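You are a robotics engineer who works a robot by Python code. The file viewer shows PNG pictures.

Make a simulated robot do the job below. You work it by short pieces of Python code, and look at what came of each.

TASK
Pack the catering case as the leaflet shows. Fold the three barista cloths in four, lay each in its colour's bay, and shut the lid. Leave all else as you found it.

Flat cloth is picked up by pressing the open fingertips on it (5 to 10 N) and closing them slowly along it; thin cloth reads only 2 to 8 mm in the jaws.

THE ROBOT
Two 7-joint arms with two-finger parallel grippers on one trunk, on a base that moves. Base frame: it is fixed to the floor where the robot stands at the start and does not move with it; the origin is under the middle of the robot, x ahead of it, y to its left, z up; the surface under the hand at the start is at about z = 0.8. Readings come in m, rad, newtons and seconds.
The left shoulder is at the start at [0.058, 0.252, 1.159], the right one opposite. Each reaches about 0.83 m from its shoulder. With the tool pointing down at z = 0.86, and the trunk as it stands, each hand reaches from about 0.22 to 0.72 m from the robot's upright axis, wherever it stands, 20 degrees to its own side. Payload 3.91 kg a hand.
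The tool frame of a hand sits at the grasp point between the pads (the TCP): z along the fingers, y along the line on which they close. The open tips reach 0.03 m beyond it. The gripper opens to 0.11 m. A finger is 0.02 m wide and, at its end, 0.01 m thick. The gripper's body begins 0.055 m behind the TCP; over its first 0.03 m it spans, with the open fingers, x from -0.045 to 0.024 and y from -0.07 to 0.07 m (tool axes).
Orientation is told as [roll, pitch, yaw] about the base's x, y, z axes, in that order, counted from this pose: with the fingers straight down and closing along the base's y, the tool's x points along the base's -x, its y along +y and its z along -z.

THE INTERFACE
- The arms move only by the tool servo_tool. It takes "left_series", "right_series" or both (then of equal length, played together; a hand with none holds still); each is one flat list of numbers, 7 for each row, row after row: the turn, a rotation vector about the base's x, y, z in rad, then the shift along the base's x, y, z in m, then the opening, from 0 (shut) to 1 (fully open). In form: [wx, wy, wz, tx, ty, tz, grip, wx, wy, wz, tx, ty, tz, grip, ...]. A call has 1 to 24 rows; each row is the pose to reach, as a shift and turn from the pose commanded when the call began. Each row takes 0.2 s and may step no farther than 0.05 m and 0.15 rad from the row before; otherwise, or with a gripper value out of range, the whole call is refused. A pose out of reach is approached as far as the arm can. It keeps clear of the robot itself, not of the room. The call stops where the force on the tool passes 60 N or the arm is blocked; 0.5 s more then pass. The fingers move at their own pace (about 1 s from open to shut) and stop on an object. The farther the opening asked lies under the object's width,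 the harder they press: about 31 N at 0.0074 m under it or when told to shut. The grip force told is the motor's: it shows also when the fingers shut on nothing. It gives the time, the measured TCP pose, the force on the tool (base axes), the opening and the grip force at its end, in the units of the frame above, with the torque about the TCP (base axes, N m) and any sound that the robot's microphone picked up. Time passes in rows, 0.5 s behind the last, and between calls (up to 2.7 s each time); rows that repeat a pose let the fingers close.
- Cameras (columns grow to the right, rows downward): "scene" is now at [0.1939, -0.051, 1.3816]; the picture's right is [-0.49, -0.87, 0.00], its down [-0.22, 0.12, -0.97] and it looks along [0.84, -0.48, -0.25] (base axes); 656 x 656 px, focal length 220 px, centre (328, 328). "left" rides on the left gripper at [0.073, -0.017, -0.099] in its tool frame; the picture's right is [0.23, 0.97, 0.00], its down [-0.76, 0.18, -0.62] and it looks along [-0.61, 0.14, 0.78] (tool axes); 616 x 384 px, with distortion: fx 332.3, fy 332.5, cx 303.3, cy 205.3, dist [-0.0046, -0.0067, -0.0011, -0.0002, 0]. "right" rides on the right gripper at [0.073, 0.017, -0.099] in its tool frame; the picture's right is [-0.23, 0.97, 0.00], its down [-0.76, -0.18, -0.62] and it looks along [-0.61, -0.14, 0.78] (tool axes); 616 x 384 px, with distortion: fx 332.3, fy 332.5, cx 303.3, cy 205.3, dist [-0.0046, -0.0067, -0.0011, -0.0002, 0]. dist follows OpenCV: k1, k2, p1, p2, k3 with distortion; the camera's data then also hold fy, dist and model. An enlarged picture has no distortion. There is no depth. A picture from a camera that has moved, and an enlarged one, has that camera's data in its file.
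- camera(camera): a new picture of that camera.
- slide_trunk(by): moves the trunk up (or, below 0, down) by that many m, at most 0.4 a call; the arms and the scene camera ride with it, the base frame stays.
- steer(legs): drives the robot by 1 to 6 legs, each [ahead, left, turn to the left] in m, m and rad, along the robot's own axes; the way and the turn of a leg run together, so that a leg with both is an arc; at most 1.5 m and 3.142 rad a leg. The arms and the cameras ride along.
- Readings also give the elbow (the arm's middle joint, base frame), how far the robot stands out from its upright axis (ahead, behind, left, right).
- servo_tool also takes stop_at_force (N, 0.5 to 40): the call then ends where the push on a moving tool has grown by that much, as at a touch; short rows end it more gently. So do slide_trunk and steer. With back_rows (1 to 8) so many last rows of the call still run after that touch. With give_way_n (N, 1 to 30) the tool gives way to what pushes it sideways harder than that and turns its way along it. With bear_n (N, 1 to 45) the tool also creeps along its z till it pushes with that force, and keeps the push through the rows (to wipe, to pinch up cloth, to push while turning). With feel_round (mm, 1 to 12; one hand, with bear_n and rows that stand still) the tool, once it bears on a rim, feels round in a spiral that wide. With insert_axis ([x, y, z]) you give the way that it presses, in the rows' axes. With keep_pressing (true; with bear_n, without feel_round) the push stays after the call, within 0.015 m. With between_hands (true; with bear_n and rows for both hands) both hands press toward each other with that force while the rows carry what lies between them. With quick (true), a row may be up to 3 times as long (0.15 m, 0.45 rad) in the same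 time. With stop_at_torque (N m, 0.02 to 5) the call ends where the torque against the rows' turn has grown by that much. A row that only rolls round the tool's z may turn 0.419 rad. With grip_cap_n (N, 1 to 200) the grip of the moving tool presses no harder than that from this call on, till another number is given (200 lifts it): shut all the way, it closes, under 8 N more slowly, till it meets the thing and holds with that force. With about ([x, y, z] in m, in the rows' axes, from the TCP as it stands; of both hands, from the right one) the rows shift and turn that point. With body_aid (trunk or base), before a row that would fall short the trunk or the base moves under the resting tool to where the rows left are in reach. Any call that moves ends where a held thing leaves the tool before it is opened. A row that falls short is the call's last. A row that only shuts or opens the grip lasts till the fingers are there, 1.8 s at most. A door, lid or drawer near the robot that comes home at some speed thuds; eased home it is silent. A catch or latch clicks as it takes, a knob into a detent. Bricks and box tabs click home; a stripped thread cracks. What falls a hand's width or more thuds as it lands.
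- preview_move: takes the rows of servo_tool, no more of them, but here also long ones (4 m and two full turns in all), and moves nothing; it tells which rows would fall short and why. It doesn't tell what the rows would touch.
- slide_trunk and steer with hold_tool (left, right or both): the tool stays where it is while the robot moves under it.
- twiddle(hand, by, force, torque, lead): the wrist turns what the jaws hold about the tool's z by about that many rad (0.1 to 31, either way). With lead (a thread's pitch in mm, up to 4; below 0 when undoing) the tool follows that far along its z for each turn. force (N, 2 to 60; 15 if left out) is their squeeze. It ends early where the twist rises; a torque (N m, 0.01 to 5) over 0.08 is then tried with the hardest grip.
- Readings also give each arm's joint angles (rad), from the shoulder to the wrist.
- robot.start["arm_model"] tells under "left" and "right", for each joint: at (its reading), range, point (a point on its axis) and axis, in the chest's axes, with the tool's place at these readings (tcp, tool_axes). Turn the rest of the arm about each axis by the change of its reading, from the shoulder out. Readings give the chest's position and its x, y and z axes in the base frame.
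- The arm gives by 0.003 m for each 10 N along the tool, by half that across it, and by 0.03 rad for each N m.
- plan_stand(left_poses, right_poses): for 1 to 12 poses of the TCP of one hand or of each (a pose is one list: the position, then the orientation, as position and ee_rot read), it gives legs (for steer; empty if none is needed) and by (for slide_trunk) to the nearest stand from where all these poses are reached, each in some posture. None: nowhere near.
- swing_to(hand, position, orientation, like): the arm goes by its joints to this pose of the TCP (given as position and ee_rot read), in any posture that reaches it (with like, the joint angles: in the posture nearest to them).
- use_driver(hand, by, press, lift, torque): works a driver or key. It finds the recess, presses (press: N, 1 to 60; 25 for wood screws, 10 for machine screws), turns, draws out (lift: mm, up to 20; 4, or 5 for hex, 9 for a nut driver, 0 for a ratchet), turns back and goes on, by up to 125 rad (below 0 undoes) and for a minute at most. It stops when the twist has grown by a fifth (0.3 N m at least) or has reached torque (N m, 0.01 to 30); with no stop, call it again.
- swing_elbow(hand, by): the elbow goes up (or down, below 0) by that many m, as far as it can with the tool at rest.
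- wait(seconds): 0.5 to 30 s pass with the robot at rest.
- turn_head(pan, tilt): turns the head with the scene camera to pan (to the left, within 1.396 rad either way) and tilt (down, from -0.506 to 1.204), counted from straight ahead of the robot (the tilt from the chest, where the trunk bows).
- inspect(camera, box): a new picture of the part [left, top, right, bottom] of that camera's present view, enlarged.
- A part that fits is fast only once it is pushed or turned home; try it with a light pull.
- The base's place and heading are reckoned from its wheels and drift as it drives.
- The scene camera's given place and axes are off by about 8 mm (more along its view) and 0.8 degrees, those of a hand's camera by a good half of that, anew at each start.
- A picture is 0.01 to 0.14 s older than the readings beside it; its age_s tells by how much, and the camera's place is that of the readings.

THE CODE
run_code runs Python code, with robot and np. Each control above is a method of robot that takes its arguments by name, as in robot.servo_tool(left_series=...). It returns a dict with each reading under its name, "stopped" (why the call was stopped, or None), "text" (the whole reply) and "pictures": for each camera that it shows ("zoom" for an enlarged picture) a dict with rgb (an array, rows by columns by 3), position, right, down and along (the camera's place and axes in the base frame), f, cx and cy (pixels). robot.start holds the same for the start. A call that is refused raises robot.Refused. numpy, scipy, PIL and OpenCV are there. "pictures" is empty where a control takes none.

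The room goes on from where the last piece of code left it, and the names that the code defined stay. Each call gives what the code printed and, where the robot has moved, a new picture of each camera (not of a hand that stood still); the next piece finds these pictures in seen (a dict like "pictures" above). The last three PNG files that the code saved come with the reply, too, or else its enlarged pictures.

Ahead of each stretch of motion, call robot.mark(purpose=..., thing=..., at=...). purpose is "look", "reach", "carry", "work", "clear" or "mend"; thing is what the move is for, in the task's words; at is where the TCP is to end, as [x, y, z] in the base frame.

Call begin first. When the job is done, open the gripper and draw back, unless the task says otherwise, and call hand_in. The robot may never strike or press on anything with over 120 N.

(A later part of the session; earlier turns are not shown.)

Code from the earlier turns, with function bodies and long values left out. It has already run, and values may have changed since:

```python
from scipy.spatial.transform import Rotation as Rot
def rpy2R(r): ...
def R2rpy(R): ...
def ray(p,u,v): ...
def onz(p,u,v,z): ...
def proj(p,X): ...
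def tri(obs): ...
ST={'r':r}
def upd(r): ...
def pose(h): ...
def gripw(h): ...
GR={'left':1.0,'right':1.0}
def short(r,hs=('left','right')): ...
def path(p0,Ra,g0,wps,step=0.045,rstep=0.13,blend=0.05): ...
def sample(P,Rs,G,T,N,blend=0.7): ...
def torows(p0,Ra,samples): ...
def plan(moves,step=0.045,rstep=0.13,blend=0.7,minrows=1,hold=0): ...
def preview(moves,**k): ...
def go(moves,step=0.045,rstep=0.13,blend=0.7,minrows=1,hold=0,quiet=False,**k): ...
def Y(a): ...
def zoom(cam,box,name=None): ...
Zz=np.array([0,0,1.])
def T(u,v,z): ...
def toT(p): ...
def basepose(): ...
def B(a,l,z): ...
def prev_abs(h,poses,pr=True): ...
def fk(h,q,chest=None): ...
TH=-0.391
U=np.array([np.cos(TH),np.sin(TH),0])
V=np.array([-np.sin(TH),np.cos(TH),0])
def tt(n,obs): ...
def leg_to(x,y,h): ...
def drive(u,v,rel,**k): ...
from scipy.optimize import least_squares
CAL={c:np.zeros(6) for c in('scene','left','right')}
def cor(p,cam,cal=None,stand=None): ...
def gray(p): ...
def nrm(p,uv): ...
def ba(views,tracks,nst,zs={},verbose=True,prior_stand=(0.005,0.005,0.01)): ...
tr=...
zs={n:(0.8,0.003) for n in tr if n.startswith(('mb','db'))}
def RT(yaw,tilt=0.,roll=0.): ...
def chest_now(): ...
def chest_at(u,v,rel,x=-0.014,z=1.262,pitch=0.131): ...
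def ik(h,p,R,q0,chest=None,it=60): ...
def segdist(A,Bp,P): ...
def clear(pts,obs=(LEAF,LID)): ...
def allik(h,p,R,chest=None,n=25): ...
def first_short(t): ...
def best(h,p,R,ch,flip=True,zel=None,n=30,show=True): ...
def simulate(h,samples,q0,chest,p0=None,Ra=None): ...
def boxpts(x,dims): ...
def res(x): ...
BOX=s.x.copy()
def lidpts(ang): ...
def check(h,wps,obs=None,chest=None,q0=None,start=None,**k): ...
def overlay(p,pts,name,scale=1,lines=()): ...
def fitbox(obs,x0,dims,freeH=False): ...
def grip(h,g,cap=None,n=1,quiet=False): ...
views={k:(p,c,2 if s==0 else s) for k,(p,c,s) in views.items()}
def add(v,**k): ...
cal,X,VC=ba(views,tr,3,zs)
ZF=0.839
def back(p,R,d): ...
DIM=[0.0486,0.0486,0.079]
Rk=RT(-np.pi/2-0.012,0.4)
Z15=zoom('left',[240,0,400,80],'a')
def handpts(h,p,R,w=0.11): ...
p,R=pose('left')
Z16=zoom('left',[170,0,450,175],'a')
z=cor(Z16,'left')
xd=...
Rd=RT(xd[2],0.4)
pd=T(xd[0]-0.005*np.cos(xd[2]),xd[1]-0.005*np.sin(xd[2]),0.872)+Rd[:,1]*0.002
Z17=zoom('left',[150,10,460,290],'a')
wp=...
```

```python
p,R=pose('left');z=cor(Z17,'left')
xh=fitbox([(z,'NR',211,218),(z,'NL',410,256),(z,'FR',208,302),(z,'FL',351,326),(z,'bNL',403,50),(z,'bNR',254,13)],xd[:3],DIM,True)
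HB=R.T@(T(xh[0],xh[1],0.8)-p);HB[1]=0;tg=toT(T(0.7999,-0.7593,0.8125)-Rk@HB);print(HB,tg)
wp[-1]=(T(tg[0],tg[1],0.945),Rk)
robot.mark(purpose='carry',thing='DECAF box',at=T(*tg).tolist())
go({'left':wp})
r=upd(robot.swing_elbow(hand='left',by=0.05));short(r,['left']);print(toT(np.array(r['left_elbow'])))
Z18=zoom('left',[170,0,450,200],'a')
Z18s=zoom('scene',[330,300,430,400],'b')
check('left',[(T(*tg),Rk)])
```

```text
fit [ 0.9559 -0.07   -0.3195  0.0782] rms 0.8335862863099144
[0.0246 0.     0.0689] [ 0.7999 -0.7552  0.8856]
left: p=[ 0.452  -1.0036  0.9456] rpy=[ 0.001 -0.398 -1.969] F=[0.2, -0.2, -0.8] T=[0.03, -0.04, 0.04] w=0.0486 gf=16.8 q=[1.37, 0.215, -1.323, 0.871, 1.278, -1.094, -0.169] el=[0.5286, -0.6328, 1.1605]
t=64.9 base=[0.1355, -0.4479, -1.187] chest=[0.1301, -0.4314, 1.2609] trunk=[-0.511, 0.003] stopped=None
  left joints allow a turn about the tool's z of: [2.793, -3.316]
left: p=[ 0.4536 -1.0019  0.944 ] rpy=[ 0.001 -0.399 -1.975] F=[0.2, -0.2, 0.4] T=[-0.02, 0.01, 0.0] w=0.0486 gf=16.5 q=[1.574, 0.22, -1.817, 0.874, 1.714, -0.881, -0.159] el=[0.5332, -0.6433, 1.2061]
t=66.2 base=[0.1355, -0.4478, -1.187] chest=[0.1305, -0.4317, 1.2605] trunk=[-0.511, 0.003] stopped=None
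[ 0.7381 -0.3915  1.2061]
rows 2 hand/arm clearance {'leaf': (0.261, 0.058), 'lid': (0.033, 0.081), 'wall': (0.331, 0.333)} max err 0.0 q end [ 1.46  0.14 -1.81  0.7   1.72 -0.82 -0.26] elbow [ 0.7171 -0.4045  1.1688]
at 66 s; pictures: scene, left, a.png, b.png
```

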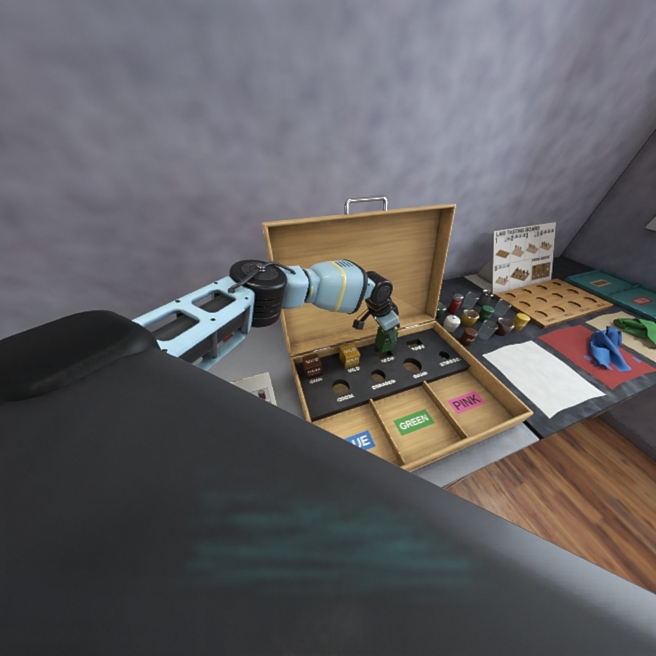

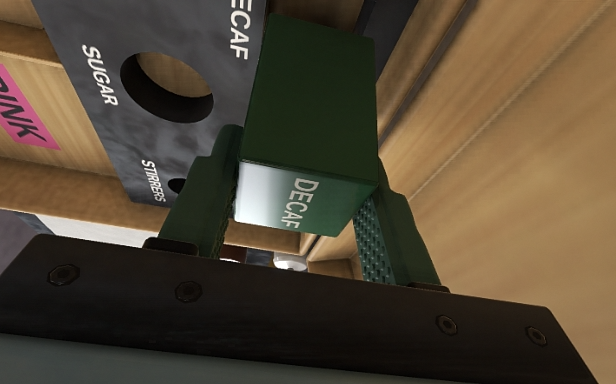

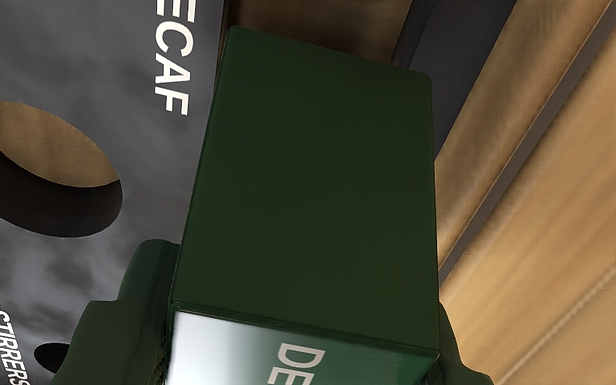

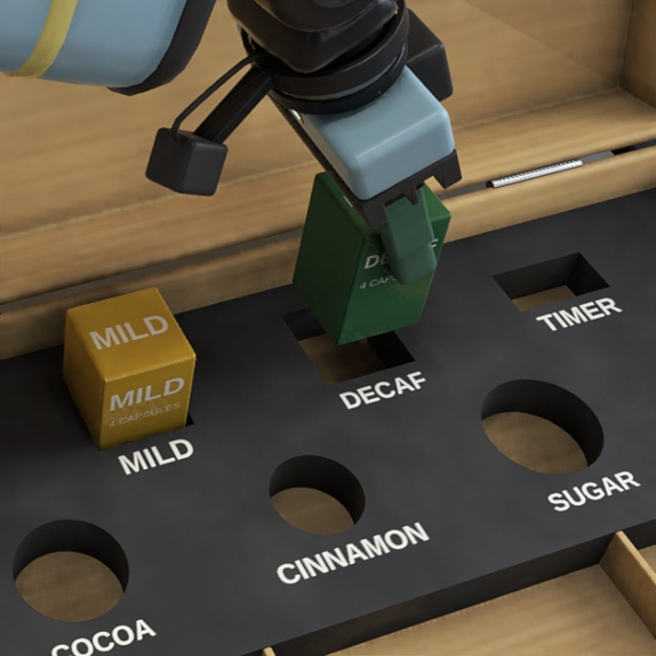

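```python
L18=seen['left']
def fit6(obs,c0,dims,yaw0):
    def pts(x):
        P=boxpts([0,0,yaw0],dims);Rr=Rot.from_rotvec(U*x[3]+V*x[4]+Zz*x[5]).as_matrix()
        return {k:T(*x[:3])+Rr@(v-[0,0,0.8]) for k,v in P.items()}
    def res(x):
        P=pts(x);return np.concatenate([(proj(p,P[k])-[a,b])*w for p,k,a,b,w in obs])
    s=least_squares(res,list(c0)+[0,0,0]);print('bottom centre',s.x[:3],'tilt about u,v,z',s.x[3:],'rms',np.sqrt((s.fun**2).mean()));return s.x
l=cor(L18,'left');z=cor(Z18,'left');s_=cor(Z18s,'scene')
lo=[(z,'bNR',230,25,.7),(z,'bNL',431,75,.7),(z,'NR',172,303,.7),(z,'NL',441,355,.7),(l,'FR',234,220,1),(l,'FL',336,237,1)]
so=[(s_,'bNR',338,347,.5),(s_,'bFR',419,322,.5),(s_,'bNL',292,282,.5),(s_,'NL',317,173,.5),(s_,'FR',453,205,.5)]
fit6(lo,[0.8,-0.76,0.87],DIM,-np.pi/2-0.012);fit6(so,[0.8,-0.76,0.87],DIM,-np.pi/2-0.012);xb=fit6(lo+so,[0.8,-0.76,0.87],DIM,-np.pi/2-0.012)
print('S pocket',[toT(onz(s_,*uv,ZF)) for uv in((327,385),(416,361),(282,314))])
print('L pocket near edge',[toT(onz(z,*uv,ZF)) for uv in((225,2),(215,90))],toT(pose('left')[0]))
```

```text
bottom centre [ 0.7995 -0.7596  0.8653] tilt about u,v,z [ 0.0072  0.0098 -0.0087] rms 0.5172448991917945
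bottom centre [ 0.8011 -0.7602  0.8647] tilt about u,v,z [0.0342 0.046  0.0429] rms 0.8337103223381971
bottom centre [ 0.7996 -0.7595  0.8657] tilt about u,v,z [ 0.0033  0.0094 -0.0029] rms 1.342001927075512
S pocket [array([ 0.7733, -0.7328,  0.839 ]), array([ 0.7719, -0.7861,  0.839 ]), array([ 0.8259, -0.7344,  0.839 ])]
L pocket near edge [array([ 0.7719, -0.746 ,  0.839 ]), array([ 0.7716, -0.7725,  0.839 ])] [ 0.8012 -0.7534  0.944 ]
at 66 s; pictures: none, as the robot has not moved
```

```python
p,R=pose('left');pt=toT(p)+[-0.001,0,0]
r=go({'left':[(T(pt[0],pt[1],0.883),R)]},step=0.005,stop_at_force=5)
print(toT(pose('left')[0]))
```

```text
left: p=[ 0.4514 -1.0006  0.8904] rpy=[ 0.001 -0.401 -1.975] F=[-0.3, -0.8, 1.1] T=[-0.04, -0.04, 0.02] w=0.0486 gf=16.9 q=[1.473, 0.159, -1.826, 0.745, 1.724, -0.813, -0.236] el=[0.512, -0.6458, 1.1729]
t=69.4 base=[0.1355, -0.4478, -1.187] chest=[0.1303, -0.4313, 1.2606] trunk=[-0.511, 0.003] stopped=stopped in row 13 (left hand): the force on the tool changed by as much as was asked; the commanded pose now lies on the row's line, as far along as the tool got
  left joints allow a turn about the tool's z of: [2.793, -3.316]
  stopped in row 13 (left hand): the force on the tool changed by as much as was asked; the commanded pose now lies on the row's line, as far along as the tool got
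[ 0.7987 -0.753   0.8904]
at 69 s; pictures: scene, left
```

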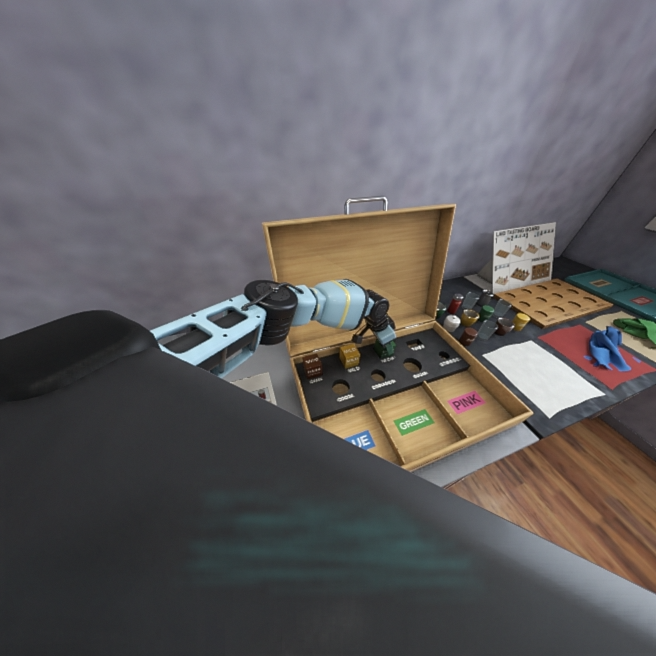

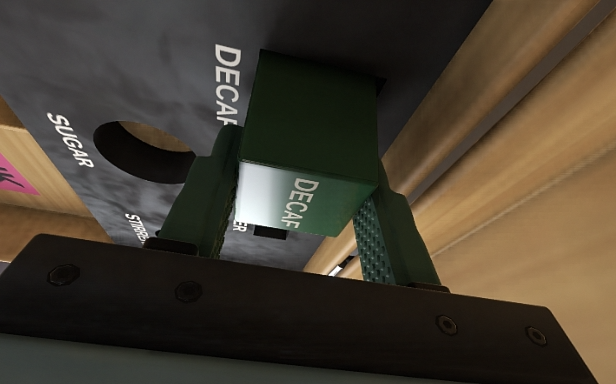

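```python
HU,HZ=0.852,0.872
def lidpts(ang):
    a=np.array([-np.cos(ang),np.sin(ang)]);n=np.array([np.sin(ang),np.cos(ang)]);o=[]
    for s in np.linspace(0,0.40,27):
        for v in np.linspace(-1.012,-0.436,30):
            for d in ((0,0.025,0.05) if (s<0.01 or s>0.39 or v<-1.0 or v>-0.44) else (0.04,0.05)):
                w=a*s+n*d;o.append(T(HU+w[0],v,HZ+w[1]))
    return np.array(o)
def hpose(deg,beta,gam,vv=-0.71,A=0.4305,N=0.018,depth=0.014):
    th_=np.radians(deg);w=np.array([-np.cos(th_),np.sin(th_)])*A+np.array([np.sin(th_),np.cos(th_)])*N
    R=Rot.from_rotvec(-V*beta).as_matrix()@RT(-np.pi/2-0.012,gam)
    return T(HU+w[0],vv,HZ+w[1])-R[:,2]*depth,R
def to_current(u,v,rel):
    o,th=basepose();Rz=Rot.from_euler('z',th-(TH+rel)).as_matrix();c=T(u,v,0)
    return lambda p,R:(Rz@(p-c)+o,Rz@R)
degs=[105,95,85,75,60,45,30,20,10,0]
def trial(stand,b0,b1,g0,g1,prev=True):
    ch=chest_at(*stand);q=np.array(ST['r']['left_joint angles']);P=[hpose(d,b1+(b0-b1)*d/105,g1+(g0-g1)*d/105) for d in degs]
    f=to_current(*stand);p0,Ra=pose('left')
    pre=[(p0+[0,0,0.2],Ra)];fi=[f(*x) for x in P]
    v=path(p0,Ra,1,pre+fi[:1]);q=simulate('left',sample(*v,20),q,chest_now())[-1][0]
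    out=[]
    for d,(p,R) in zip(degs,P):
        q,e,pts=ik('left',p,R,q,ch);O=lidpts(np.radians(d))
        out.append((d,round(e,3),round(float(min(segdist(pts[1],pts[3],O),segdist(pts[3],pts[5],O))-0.055),3),np.round(q,1).tolist()))
    print(stand,b0,b1,g0,g1)
    for o in out[::3]: print('   ',o)
    print('   min clear',min(o[2] for o in out),'max err',max(o[1] for o in out))
    if prev: print('   ',prev_abs('left',pre+fi,False)[:170])
trial((0.296,-0.362,-0.796),1.0,0.2,0.3,0.3)
trial((0.17,-0.72,-0.6),1.0,0.1,0.3,0.2)
trial((0.20,-0.62,-0.8),1.0,0.2,0.3,0.2)
trial((0.22,-0.55,-0.8),1.0,0.2,0.3,0.3)
```

```text
(0.296, -0.362, -0.796) 1.0 0.2 0.3 0.3
    (105, np.float64(0.0), 0.135, [2.2, 0.3, -2.1, 1.0, 1.2, -1.1, -0.0])
    (75, np.float64(0.0), 0.146, [2.4, 0.2, -1.9, 1.5, 1.4, -1.4, 0.3])
    (30, np.float64(0.0), 0.147, [2.1, -0.2, -1.9, 1.7, 1.5, -1.4, 1.0])
    (0, np.float64(0.0), 0.118, [1.7, -0.3, -2.1, 1.5, 1.2, -1.1, 1.3])
   min clear 0.118 max err 0.0
    every row is in reach
(0.17, -0.72, -0.6) 1.0 0.1 0.3 0.2
    (105, np.float64(0.0), 0.135, [2.2, 0.9, -2.0, 1.4, 1.1, -0.9, -0.5])
    (75, np.float64(0.0), 0.148, [2.5, 1.1, -1.9, 2.1, 1.3, -1.4, -0.1])
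    (30, np.float64(0.055), 0.139, [2.1, 0.8, -1.7, 2.5, 1.6, -1.5, 0.7])
    (0, np.float64(0.012), 0.11, [1.0, 0.8, -1.7, 2.5, 0.6, -1.5, 0.7])
   min clear 0.103 max err 0.063
    left hand would fall short: row 7, 8, 9, 10, 11 (row 7: joint 4 at its end (1 is at the shoulder); short by 0.024 m and 0.035 rad; no clear posture reaches the last pose 
(0.2, -0.62, -0.8) 1.0 0.2 0.3 0.2
    (105, np.float64(0.0), 0.135, [2.3, 1.1, -2.1, 1.6, 1.0, -1.0, -0.3])
    (75, np.float64(0.0), 0.112, [2.5, 1.0, -2.0, 2.1, 1.3, -1.5, 0.1])
    (30, np.float64(0.03), 0.136, [2.1, 0.5, -1.8, 2.5, 1.5, -1.6, 1.2])
    (0, np.float64(0.0), 0.123, [1.5, 0.4, -2.2, 2.4, 0.7, -1.5, 1.5])
   min clear 0.111 max err 0.03
    left hand would fall short: row 7, 8, 9, 10, 11 (row 7: joint 4 at its end (1 is at the shoulder); short by 0.009 m and 0.0 rad; another posture of the arm reaches the la
(0.22, -0.55, -0.8) 1.0 0.2 0.3 0.3
    (105, np.float64(0.0), 0.135, [2.3, 0.9, -2.1, 1.5, 1.0, -1.1, -0.2])
    (75, np.float64(0.0), 0.129, [2.5, 0.8, -2.0, 2.0, 1.3, -1.5, 0.2])
    (30, np.float64(0.0), 0.137, [2.2, 0.3, -1.9, 2.5, 1.4, -1.4, 1.3])
    (0, np.float64(0.0), 0.118, [1.7, 0.1, -2.3, 2.3, 0.8, -1.2, 1.6])
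   min clear 0.117 max err 0.0
    every row is in reach
at 69 s; pictures: scene
```

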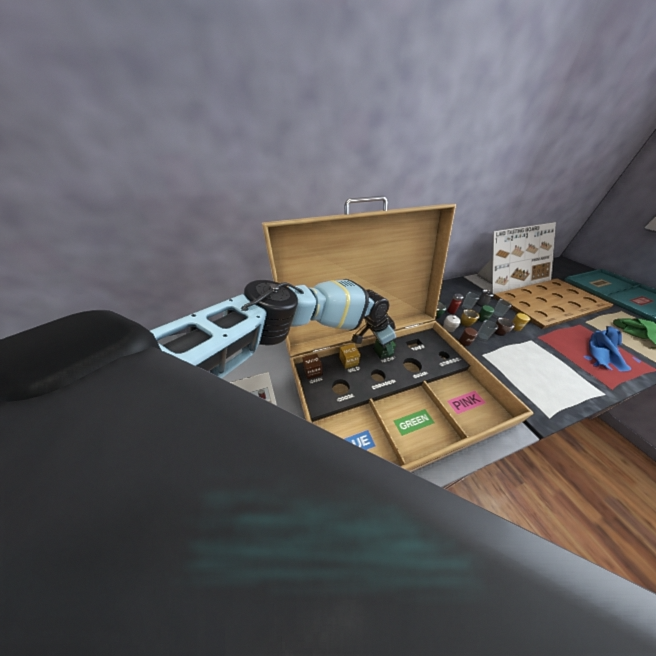

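```python
LID=lidpts(np.radians(105))
ph,Rh=hpose(105,0.45,0.6,vv=-0.71)
p,R=pose('left')
wp=[(back(p,R,0.05),None,0.5),(back(p,R,0.08)+T(-0.005,0,0),None,0.5),(T(0.77,-0.68,1.12),None,0.45),(T(0.83,-0.66,1.33),Rh,0.4),(back(ph,Rh,0.06),Rh,0.35)]
check('left',wp)
trial((0.296,-0.362,-0.796),0.45,0.2,0.6,0.3)
```

```text
rows 14 hand/arm clearance {'leaf': (0.2, 0.081), 'lid': (0.029, 0.091), 'wall': (0.194, 0.258)} max err 0.0 q end [ 2.15  0.5  -1.73  0.95  1.68 -1.14 -0.46] elbow [ 0.7688 -0.2918  1.3869]
(0.296, -0.362, -0.796) 0.45 0.2 0.6 0.3
    (105, np.float64(0.0), 0.124, [2.0, 0.4, -1.7, 0.8, 1.7, -1.1, -0.5])
    (75, np.float64(0.0), 0.123, [2.3, 0.4, -1.8, 1.5, 1.6, -1.2, 0.2])
    (30, np.float64(0.0), 0.138, [2.2, -0.1, -1.9, 1.8, 1.5, -1.2, 1.1])
    (0, np.float64(0.0), 0.118, [1.8, -0.4, -2.2, 1.5, 1.2, -1.0, 1.3])
   min clear 0.115 max err 0.0
    every row is in reach
at 69 s; pictures: scene
```

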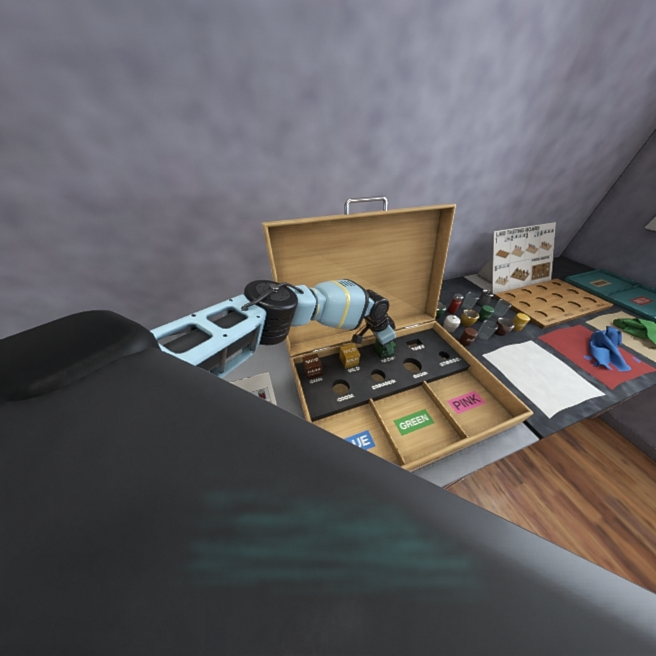

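```python
robot.mark(purpose='clear',thing='DECAF box',at=back(p,R,0.08).tolist())
grip('left',0.5,quiet=True)
robot.mark(purpose='reach',thing='lid handle',at=ph.tolist())
go({'left':wp})
L19=robot.camera(camera='left')['pictures']['left']
Z19=zoom('left',[150,0,470,200],'a')
Z19s=zoom('scene',[300,130,420,250],'b')
```

```text
left: p=[ 0.6302 -0.9835  1.3398] rpy=[ 0.527 -0.528 -2.259] F=[0.5, 0.2, -0.5] T=[-0.01, -0.01, 0.02] w=0.0385 gf=0.0 q=[2.15, 0.494, -1.716, 0.923, 1.679, -1.15, -0.473] el=[0.5976, -0.5655, 1.3846]
t=73.6 base=[0.1356, -0.4478, -1.187] chest=[0.1305, -0.4316, 1.2607] trunk=[-0.511, 0.003] stopped=None
  left joints allow a turn about the tool's z of: [2.443, -3.491]
at 74 s; pictures: scene, left, a.png, b.png
```

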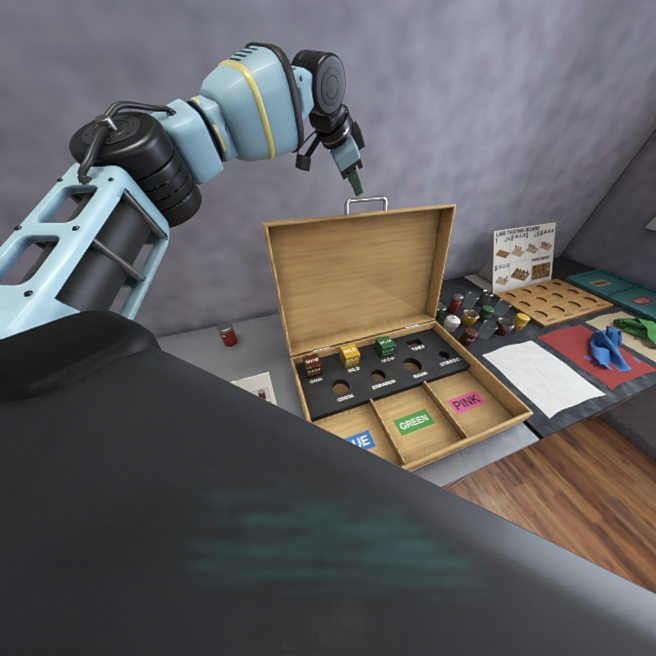

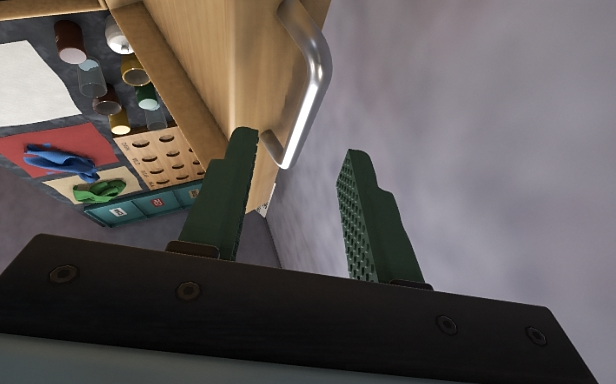

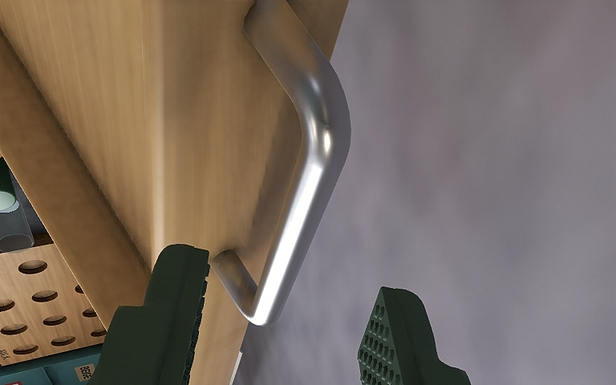

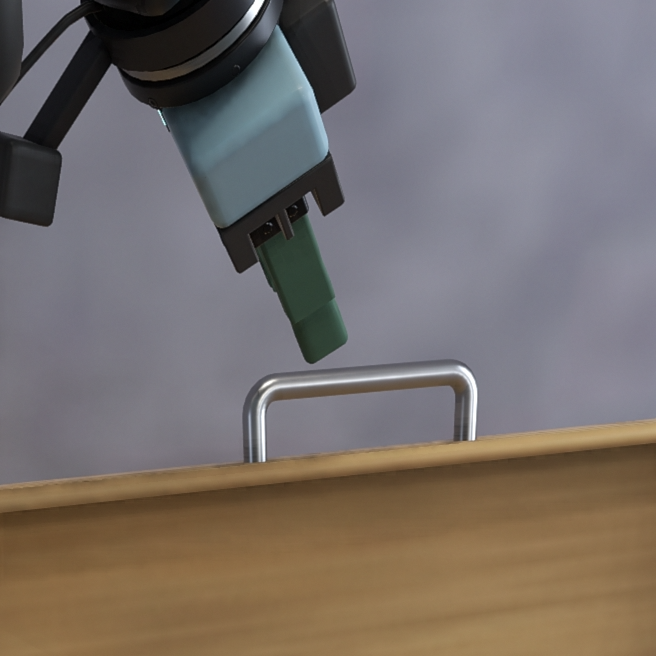

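```python
import inspect as _i
def toolcam(h,cal):
    sg=-1 if h=='left' else 1
    p,R=np.array(robot.start[h+'_position']),rpy2R(robot.start[h+'_ee_rot'])
    c=cor(robot.start['pictures'][h],h,cal);c=dict(c)
    c['position']=R.T@(c['position']-p)
    for k in('right','down','along'): c[k]=R.T@c[k]
    return c
def extra(x):
    out=[]
    for h,i,pp in(('left',1,[(62,274),(537,336),(189,292),(447,324)]),('right',2,[(598,298),(91,362),(431,322)])):
        c=toolcam(h,x[6*i:6*i+6]);Q=[]
        for uv in pp:
            o,d=ray(c,*uv);Q.append(o+d*(0.024-o[0])/d[0])
        out+=[(Q[0][1]+Q[1][1])/2/0.0003,(Q[0][2]-Q[1][2])/0.0005]
    return out
print(extra(np.concatenate([CAL[c] for c in('scene','left','right')])))
def ba(views,tracks,nst,zs={},verbose=True,prior_stand=(0.005,0.005,0.01)):
    cams=['scene','left','right'];vn=list(views);tn=list(tracks)
    vi=[];ti=[];xy=[];w=[]
    for j,n in enumerate(tn):
        for v,a,b in tracks[n]:
            vi.append(vn.index(v));ti.append(j);xy.append(nrm(views[v][0],[a,b])[0]);w.append(min(views[v][0]['f'],700))
    vi=np.array(vi);ti=np.array(ti);xy=np.array(xy);w=np.array(w)
    X0=np.array([tri([(cor(views[v][0],views[v][1]),a,b) for v,a,b in tracks[n]])[0] for n in tn])
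    sg=np.concatenate([[0.009]*3+[0.005,0.005,0.008]]+[[0.005]*3+[0.003,0.003,0.0045]]*2+[list(prior_stand)]*(nst-1)+[[0.0012]*3+[0.0005]*3]*len(vn))
    n0=len(sg);nv0=18+3*(nst-1)
    zi=np.array([tn.index(n) for n in zs],int);zv=np.array([zs[n][0] for n in zs]);zsg=np.array([zs[n][1] for n in zs])
    def cams_of(x):
        out=[]
        for k,v in enumerate(vn):
            p,c,s=views[v];i=cams.index(c)
            out.append(cor(p,c,x[6*i:6*i+6]+x[nv0+6*k:nv0+6*k+6],None if s==0 else x[18+3*(s-1):18+3*s]))
        return out
    def res(x):
        C=cams_of(x);X=x[n0:].reshape(-1,3)
        Pp=np.array([c['position'] for c in C]);M=np.array([[c['right'],c['down'],c['along']] for c in C])
        d=np.einsum('nij,nj->ni',M[vi],X[ti]-Pp[vi])
        e=(d[:,:2]/d[:,2:]-xy)*w[:,None]
        e=e/np.sqrt(np.sqrt(1+(e**2).sum(1,keepdims=True)/2.0))
        return np.concatenate([e.ravel(),x[:n0]/sg,(X[zi,2]-zv)/zsg,extra(x)])
    x0=np.concatenate([CAL[c] for c in cams]+[np.zeros(n0-18),X0.ravel()])
    s=least_squares(res,x0,x_scale=0.005,method='trf',max_nfev=12)
    x=s.x;X=x[n0:].reshape(-1,3);e=s.fun[:2*len(vi)].reshape(-1,2)
    if verbose:
        print('rms',np.sqrt((e**2).mean()),'n',len(e),'extra',np.round(extra(x),2))
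        for i,c in enumerate(cams): print(c,x[6*i:6*i+6])
        print('stands',x[18:nv0])
    return {c:x[6*i:6*i+6] for i,c in enumerate(cams)},dict(zip(tn,X)),dict(zip(vn,cams_of(x)))
tr['lidTL']=[o for o in tr['lidTL'] if o[0]!='S6'];tr['hNL']=tr['hNL'];tr.pop('hNL');tr.pop('caseFL')
views.update(Z15=(Z15,'left',0),Z18s=(Z18s,'scene',0),Z18=(Z18,'left',0))
add('Z15',pkNL=(81,46),pkFL=(542,166));add('Z18s',pdNL=(327,385),pdNR=(416,361),pdFL=(282,314),ptFL=(491,277),ptFR=(580,252),ptNR=(610,290),ptNL=(520,314),sugp=(542,427),cinnp=(317,495),cocoap=(71,570))
cal,X,VC=ba(views,tr,3,zs);CAL.update(cal)
for n in X:
    if n[0] in 'p' or n.endswith('p') or n[:2] in('hi','ha','li'): print(n,toT(X[n]))
def linedist(p,A,Bp,uv):
    a,b=proj(p,A),proj(p,Bp);d=(b-a)/np.linalg.norm(b-a);e=np.array(uv)-a;return d[0]*e[1]-d[1]*e[0]
z=cor(Z19,'left');s_=cor(Z19s,'scene');aa=T(0.259,0,0.966)
def res(x):
    A=T(x[0]+0.012*(x[2]+0.72),x[2],x[1]);Bp=T(x[0]+0.012*(x[3]+0.72),x[3],x[1])
    return [linedist(z,A,Bp,(322,160)),linedist(z,A,Bp,(270,295)),linedist(s_,A,Bp,(290,383)),linedist(s_,A,Bp,(440,373)),linedist(s_,A,A-aa*.03,(255,440)),linedist(s_,Bp,Bp-aa*.03,(466,420)),*(0.5*(proj(z,A-aa*x[4])-[268,18])),*(0.5*(proj(z,Bp-aa*x[4])-[226,258]))]
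s=least_squares(res,[0.974,1.285,-0.66,-0.78,0.03]);print(s.x,np.round(s.fun,1))
d=np.array([s.x[0]-HU,s.x[1]-HZ]);print('a,n',d@[0.259,0.966],d@[0.966,-0.259],'radius',np.linalg.norm(d))
```

```text
[np.float64(0.01333023290390802), np.float64(-0.7420889698097205), np.float64(25.40603962933072), np.float64(0.08514326996814092)]
rms 0.5635813431011858 n 246 extra [ 0.09 -0.52  0.55 -0.42]
scene [ 0.0011  0.0024 -0.0036  0.0002  0.0112 -0.0066]
left [ 0.0001  0.0017  0.0044  0.0006 -0.0018 -0.0029]
right [-0.0016  0.0046  0.0029 -0.0063  0.0019  0.0119]
stands [ 0.0037  0.0053 -0.0058  0.0007  0.0004  0.0007]
pkNL [ 0.7764 -0.4712  0.8385]
pkFL [ 0.829  -0.4717  0.839 ]
pkNR [ 0.7749 -0.5236  0.8368]
pkFR [ 0.829  -0.5252  0.8377]
pmNL [ 0.7751 -0.6013  0.8359]
pmNR [ 0.7744 -0.655   0.8359]
pmFL [ 0.8269 -0.6029  0.8363]
pmFR [ 0.823  -0.6531  0.8404]
pdNL [ 0.7741 -0.733   0.8351]
pdNR [ 0.7729 -0.7862  0.8362]
pdFR [ 0.8264 -0.788   0.8357]
pdFL [ 0.8266 -0.7345  0.8358]
ptFL [ 0.811  -0.8608  0.8376]
ptFR [ 0.8113 -0.9201  0.8374]
ptNR [ 0.7816 -0.9185  0.8377]
ptNL [ 0.783  -0.8604  0.8367]
cocoap [ 0.7159 -0.5627  0.8358]
cinnp [ 0.7142 -0.6929  0.8366]
stirp [ 0.713  -0.9576  0.8357]
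sugp [ 0.7118 -0.8235  0.8369]
lidTL [ 0.9561 -0.4345  1.2579]
hanL [ 0.9771 -0.6643  1.2839]
hanR [ 0.9783 -0.7794  1.2826]
hingeL [ 0.8531 -0.5468  0.871 ]
hingeR [ 0.8511 -0.9095  0.8679]
[ 0.9892  1.2807 -0.6696 -0.7906  0.0316] [ 0.1  3.1 -3.1  0.1 -1.4 -0.8 -2.4  1.1 -1.8  2.1]
a,n 0.43035451689892795 0.02670737764770388 radius 0.4311313512617275
at 74 s; pictures: none, as the robot has not moved
```

```python
HU,HZ=0.852,0.871;bar=np.array([0.9892,1.2807])-[HU,HZ];A_=bar@[0.2588,0.9659];N_=bar@[0.9659,-0.2588];print(A_,N_)
def hp(d,depth=0.0165,vv=-0.725): return hpose(d,0.2+0.25*d/105,0.3+0.3*d/105,vv=vv,A=A_,N=N_,depth=depth)
ph,Rh=hp(105)
go({'left':[(back(ph,Rh,0.03),Rh,0.25)]},step=0.02,quiet=True)
go({'left':[(ph,Rh,0.25)]},step=0.005,stop_at_force=5)
grip('left',0.0,40)
Z20=zoom('left',[200,60,400,260],'a')
Z20s=zoom('scene',[320,150,420,250],'b')
```

```text
0.4312365899999999 0.02649112000000002
left: p=[ 0.6353 -1.036   1.2934] rpy=[ 0.524 -0.528 -2.258] F=[-0.6, -0.8, 0.1] T=[0.0, -0.01, 0.0] w=0.0273 gf=0.0 q=[2.011, 0.29, -1.662, 0.545, 1.693, -1.094, -0.661] el=[0.5485, -0.6195, 1.356]
t=76.3 base=[0.1355, -0.4478, -1.187] chest=[0.1302, -0.4317, 1.2607] trunk=[-0.511, 0.003] stopped=None
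  left joints allow a turn about the tool's z of: [2.269, -3.665]
left: p=[ 0.6355 -1.0356  1.2935] rpy=[ 0.526 -0.526 -2.263] F=[0.2, -0.4, -0.2] T=[0.04, -0.05, -0.12] w=0.0117 gf=31.1 q=[2.011, 0.291, -1.662, 0.545, 1.695, -1.096, -0.665] el=[0.5485, -0.6195, 1.356]
t=77.1 base=[0.1355, -0.4478, -1.187] chest=[0.1303, -0.4315, 1.2607] trunk=[-0.511, 0.003] stopped=None
  left joints allow a turn about the tool's z of: [2.269, -3.665]
at 77 s; pictures: scene, left, a.png, b.png
```

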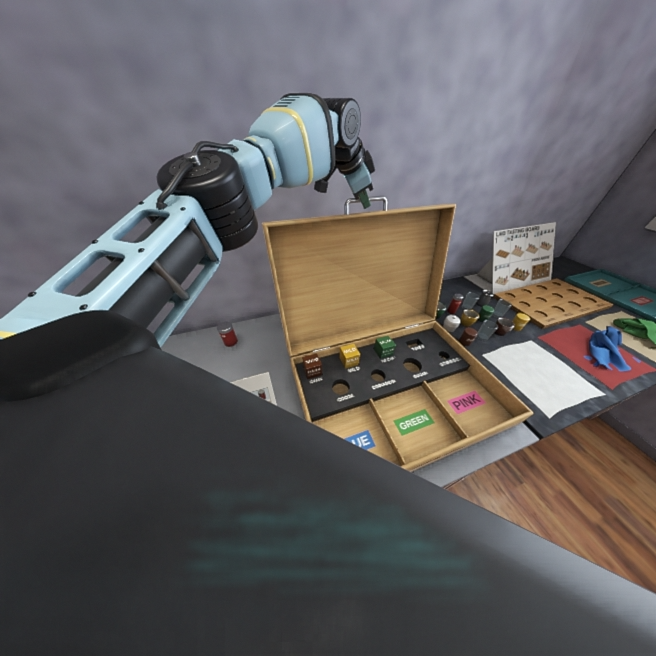

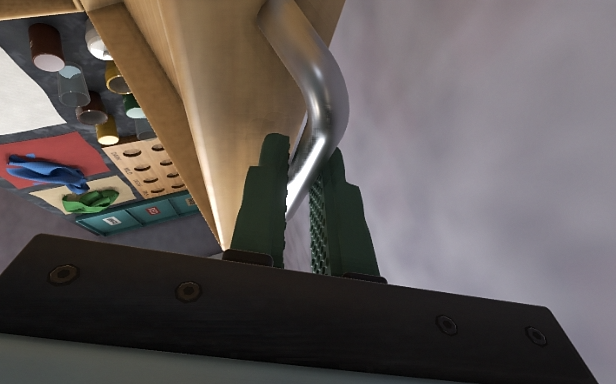

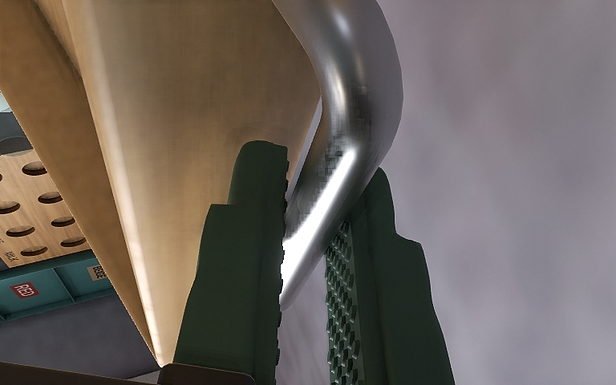

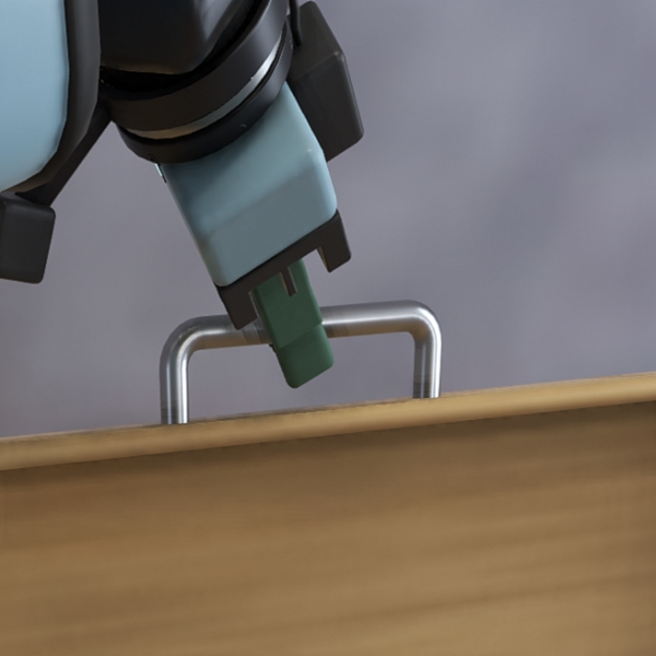

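```python
def arc(d0,d1,n,**k):
    p0,Ra=pose('left');S=[]
    for d in np.linspace(d0,d1,n+1)[1:]:
        p,R=hp(d);S.append((p,R,GR['left']))
    r=upd(robot.servo_tool(left_series=torows(p0,Ra,S),**k));short(r,['left']);print('F uvz',toT(np.array(r['left_wrist_force'])));return r
robot.mark(purpose='work',thing='lid (lowered to reach the things behind it)',at=hp(0)[0].tolist())
r=arc(105,60,14)
Z20=zoom('left',[200,60,400,260],'a')
```

```text
left: p=[ 0.3347 -0.9084  1.2707] rpy=[ 0.392 -0.432 -2.143] F=[1.3, 7.5, 1.0] T=[0.08, -0.22, 0.01] w=0.0118 gf=30.7 q=[2.272, 0.272, -1.78, 1.604, 1.588, -1.269, 0.485] el=[0.5316, -0.5906, 1.4286]
t=80.3 base=[0.1355, -0.4478, -1.187] chest=[0.1308, -0.4307, 1.2621] trunk=[-0.511, 0.003] stopped=None
  left joints allow a turn about the tool's z of: [3.491, -2.443]
F uvz [-1.6565  7.4294  1.    ]
at 80 s; pictures: scene, left, a.png
```

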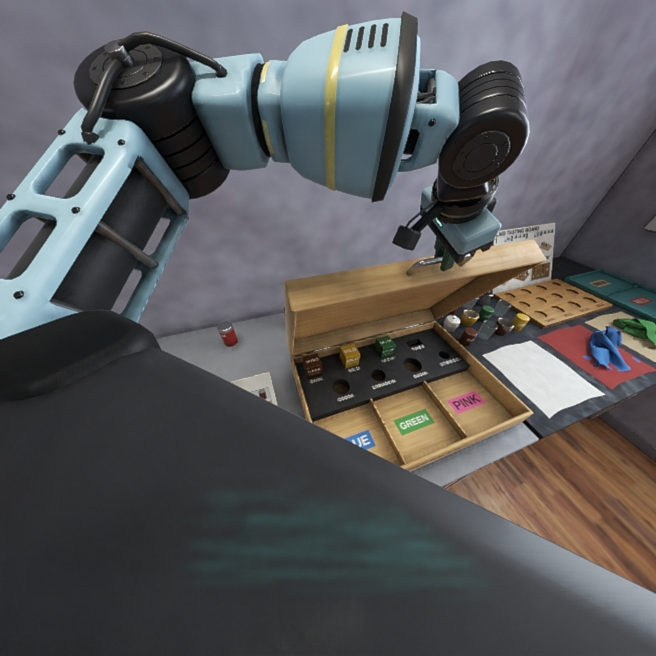

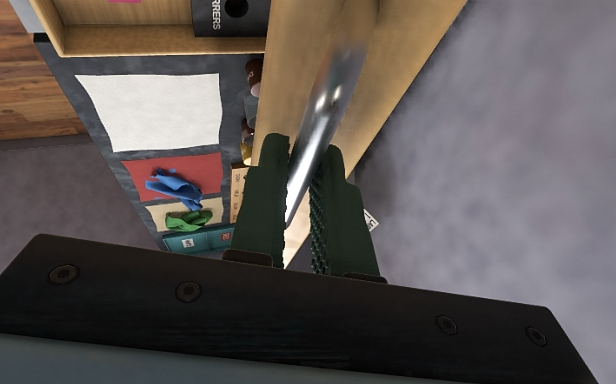

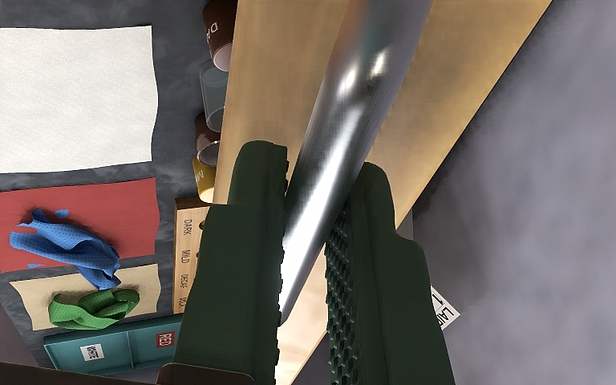

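```python
def hp(d,depth=0.0165,vv=-0.725):
    p,R=hpose(d,0.2+0.25*d/105,0.3+0.3*d/105,vv=vv,A=A_,N=N_,depth=depth)
    return p+V*(-0.012*(p@U-0.983)),R
Zc1=zoom('left',[60,50,260,270],'b')
r=arc(60,15,14)
```

```text
left: p=[ 0.134  -0.8269  1.0218] rpy=[ 0.248 -0.328 -2.048] F=[6.5, 6.9, -5.6] T=[0.19, -0.21, 0.24] w=0.0117 gf=31.2 q=[1.988, -0.248, -1.984, 1.667, 1.377, -1.133, 1.178] el=[0.3846, -0.6811, 1.3348]
t=83.6 base=[0.1356, -0.4479, -1.187] chest=[0.1308, -0.4295, 1.2611] trunk=[-0.511, 0.003] stopped=None
  left joints allow a turn about the tool's z of: [1.047, -2.443]
F uvz [ 3.3798  8.8565 -5.6   ]
at 84 s; pictures: scene, left, b.png
```

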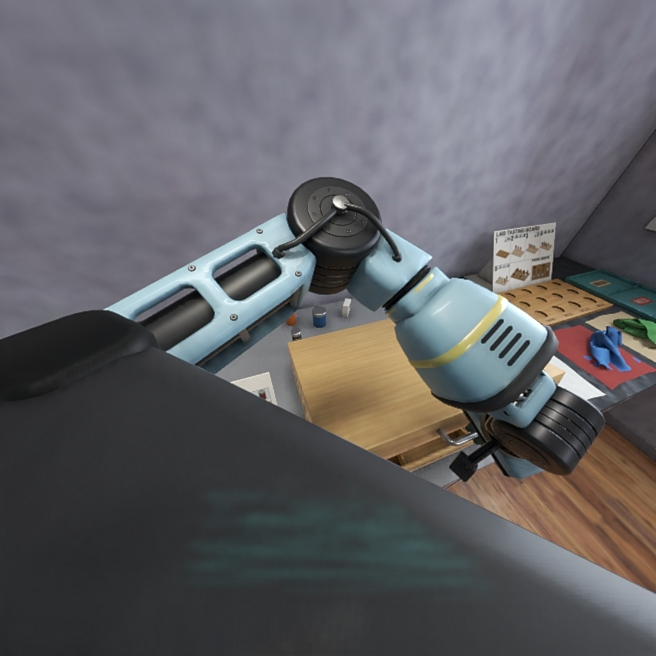

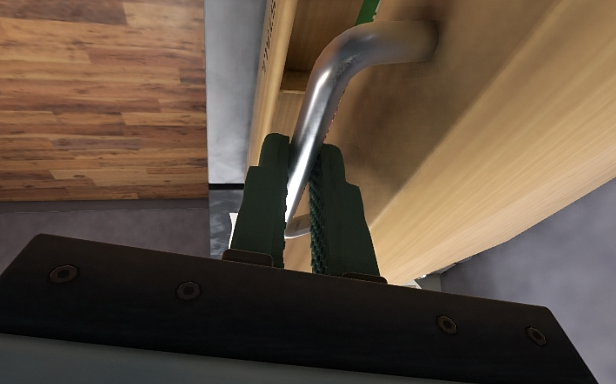

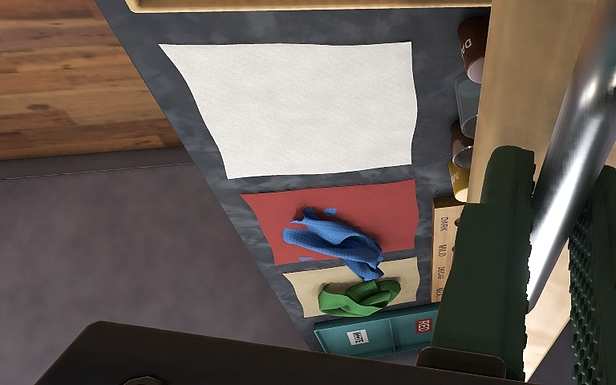

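```python
def hp(d,depth=0.0165,vv=-0.725):
    p,R=hpose(d,0.2+0.25*d/105,0.3+0.3*d/105,vv=vv,A=A_,N=N_,depth=depth)
    return p+V*(-0.016*(p@U-0.983)),R
r=arc(15,3,5)
r=arc(3,-0.8,6,stop_at_force=7)
print(toT(pose('left')[0]),toT(hp(0)[0]))
```

```text
left: p=[ 0.1174 -0.8206  0.9355] rpy=[ 0.217 -0.311 -2.036] F=[3.7, -1.3, -5.6] T=[-0.06, -0.15, 0.16] w=0.0117 gf=30.8 q=[1.67, -0.269, -1.99, 1.557, 1.138, -1.208, 1.18] el=[0.3815, -0.6898, 1.2369]
t=85.0 base=[0.1356, -0.4479, -1.187] chest=[0.1302, -0.4318, 1.2601] trunk=[-0.511, 0.003] stopped=None
  left joints allow a turn about the tool's z of: [0.873, -2.443]
F uvz [ 3.9162  0.2082 -5.6   ]
left: p=[ 0.1164 -0.819   0.9225] rpy=[ 0.215 -0.306 -2.034] F=[-0.5, -2.6, -5.2] T=[-0.01, 0.02, -0.02] w=0.0117 gf=30.7 q=[1.642, -0.276, -2.007, 1.536, 1.121, -1.197, 1.18] el=[0.3797, -0.6861, 1.2279]
t=86.4 base=[0.1355, -0.4478, -1.187] chest=[0.1298, -0.432, 1.2611] trunk=[-0.512, 0.003] stopped=stopped in row 4 (left hand): the force on the tool changed by as much as was asked; the commanded pose now lies on the row's line, as far along as the tool got
  left joints allow a turn about the tool's z of: [0.698, -2.443]
  stopped in row 4 (left hand): the force on the tool changed by as much as was asked; the commanded pose now lies on the row's line, as far along as the tool got
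F uvz [ 0.5286 -2.5943 -5.2   ]
[ 0.4197 -0.7128  0.9225] [ 0.4177 -0.7111  0.913 ]
at 86 s; pictures: scene, left
```

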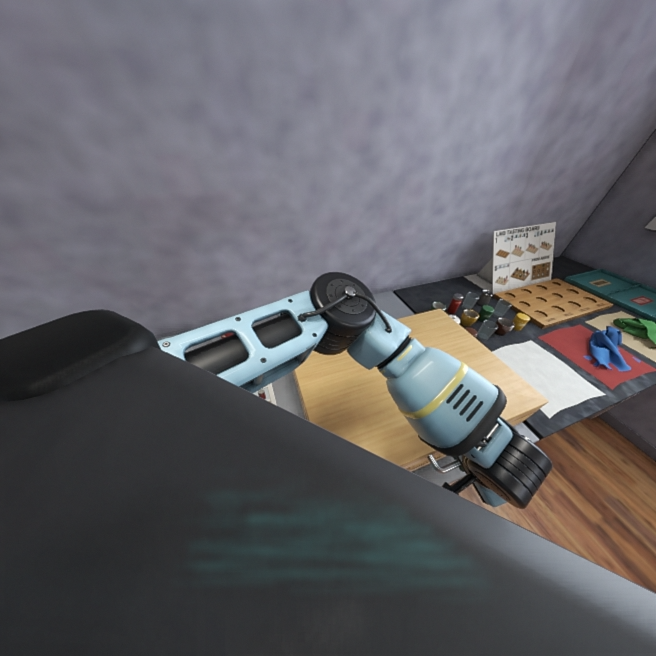

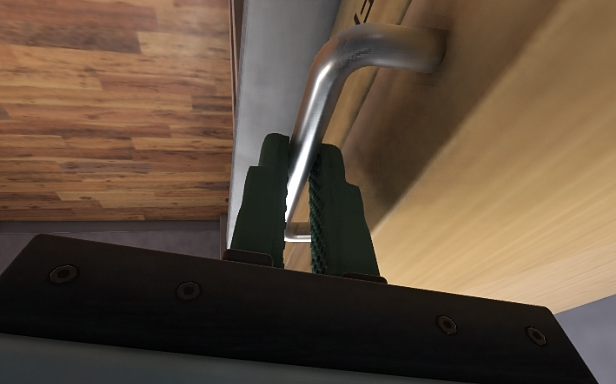

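```python
z=zoom('left',[290,0,450,160],'a')
```

```text
at 86 s; pictures: a.png
```

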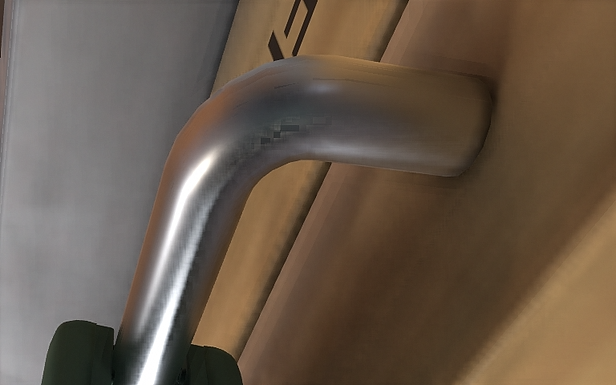

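```python
p,R=pose('left')
r=go({'left':[(p+[0,0,-0.012],R)]},step=0.002,stop_at_force=6)
print(toT(pose('left')[0]),toT(np.array(r['left_wrist_force'])))
```

```text
left: p=[ 0.1162 -0.8196  0.9208] rpy=[ 0.22  -0.307 -2.032] F=[2.1, -0.2, 1.0] T=[-0.01, 0.02, 0.01] w=0.0117 gf=31.4 q=[1.6, -0.264, -1.976, 1.529, 1.084, -1.234, 1.159] el=[0.3803, -0.6856, 1.2158]
t=87.8 base=[0.1356, -0.4478, -1.187] chest=[0.1301, -0.4305, 1.2614] trunk=[-0.512, 0.002] stopped=stopped in row 5 (left hand): the force on the tool changed by as much as was asked; the commanded pose now lies on the row's line, as far along as the tool got
  left joints allow a turn about the tool's z of: [0.873, -2.443]
  stopped in row 5 (left hand): the force on the tool changed by as much as was asked; the commanded pose now lies on the row's line, as far along as the tool got
[ 0.4198 -0.7135  0.9208] [2.0177 0.6154 1.    ]
at 88 s; pictures: scene
```

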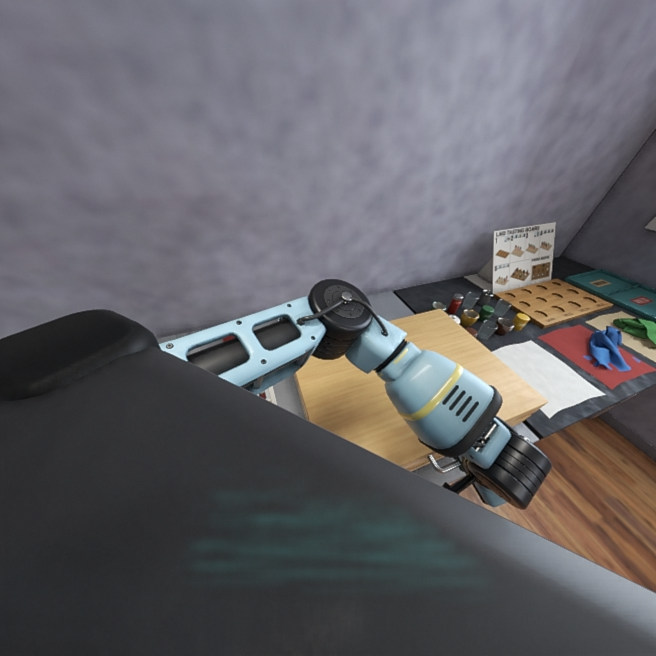

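```python
HSHUT=pose('left');P1=(0.296,-0.362,-0.796)
p,R=HSHUT
LID=lidpts(0.0)+[0,0,0.012]
wp=[(back(p,R,0.05),None,0.24),(back(p,R,0.10),None,0.3),(T(0.60,-0.58,1.10),RT(-0.8,0.3),0.6),(T(0.86,-0.38,1.10),RT(-0.3,0.35),0.7)]
check('left',wp)
robot.mark(purpose='clear',thing='lid handle',at=back(p,R,0.1).tolist())
grip('left',0.24,quiet=True)
robot.mark(purpose='reach',thing='things behind the case',at=T(0.86,-0.65,1.10).tolist())
go({'left':wp})
Z21s=zoom('scene',[200,260,400,380],'a')
```

```text
rows 16 hand/arm clearance {'leaf': (0.083, 0.138), 'lid': (0.01, 0.144), 'wall': (0.286, 0.325)} max err 0.0 q end [ 1.91  1.29 -1.74  2.13  1.29 -1.48  1.34] elbow [ 0.7839 -0.0524  1.2784]
left: p=[ 0.6515 -0.6782  1.099 ] rpy=[-0.009 -0.354 -0.695] F=[0.4, -0.2, 0.1] T=[-0.04, 0.02, 0.0] w=0.0764 gf=0.1 q=[1.887, 1.306, -1.724, 2.126, 1.286, -1.473, 1.328] el=[0.7039, -0.3445, 1.2797]
t=92.4 base=[0.1356, -0.4478, -1.187] chest=[0.1292, -0.4296, 1.2608] trunk=[-0.512, 0.002] stopped=None
  left joints allow a turn about the tool's z of: [4.363, -1.571]
at 92 s; pictures: scene, left, a.png
```

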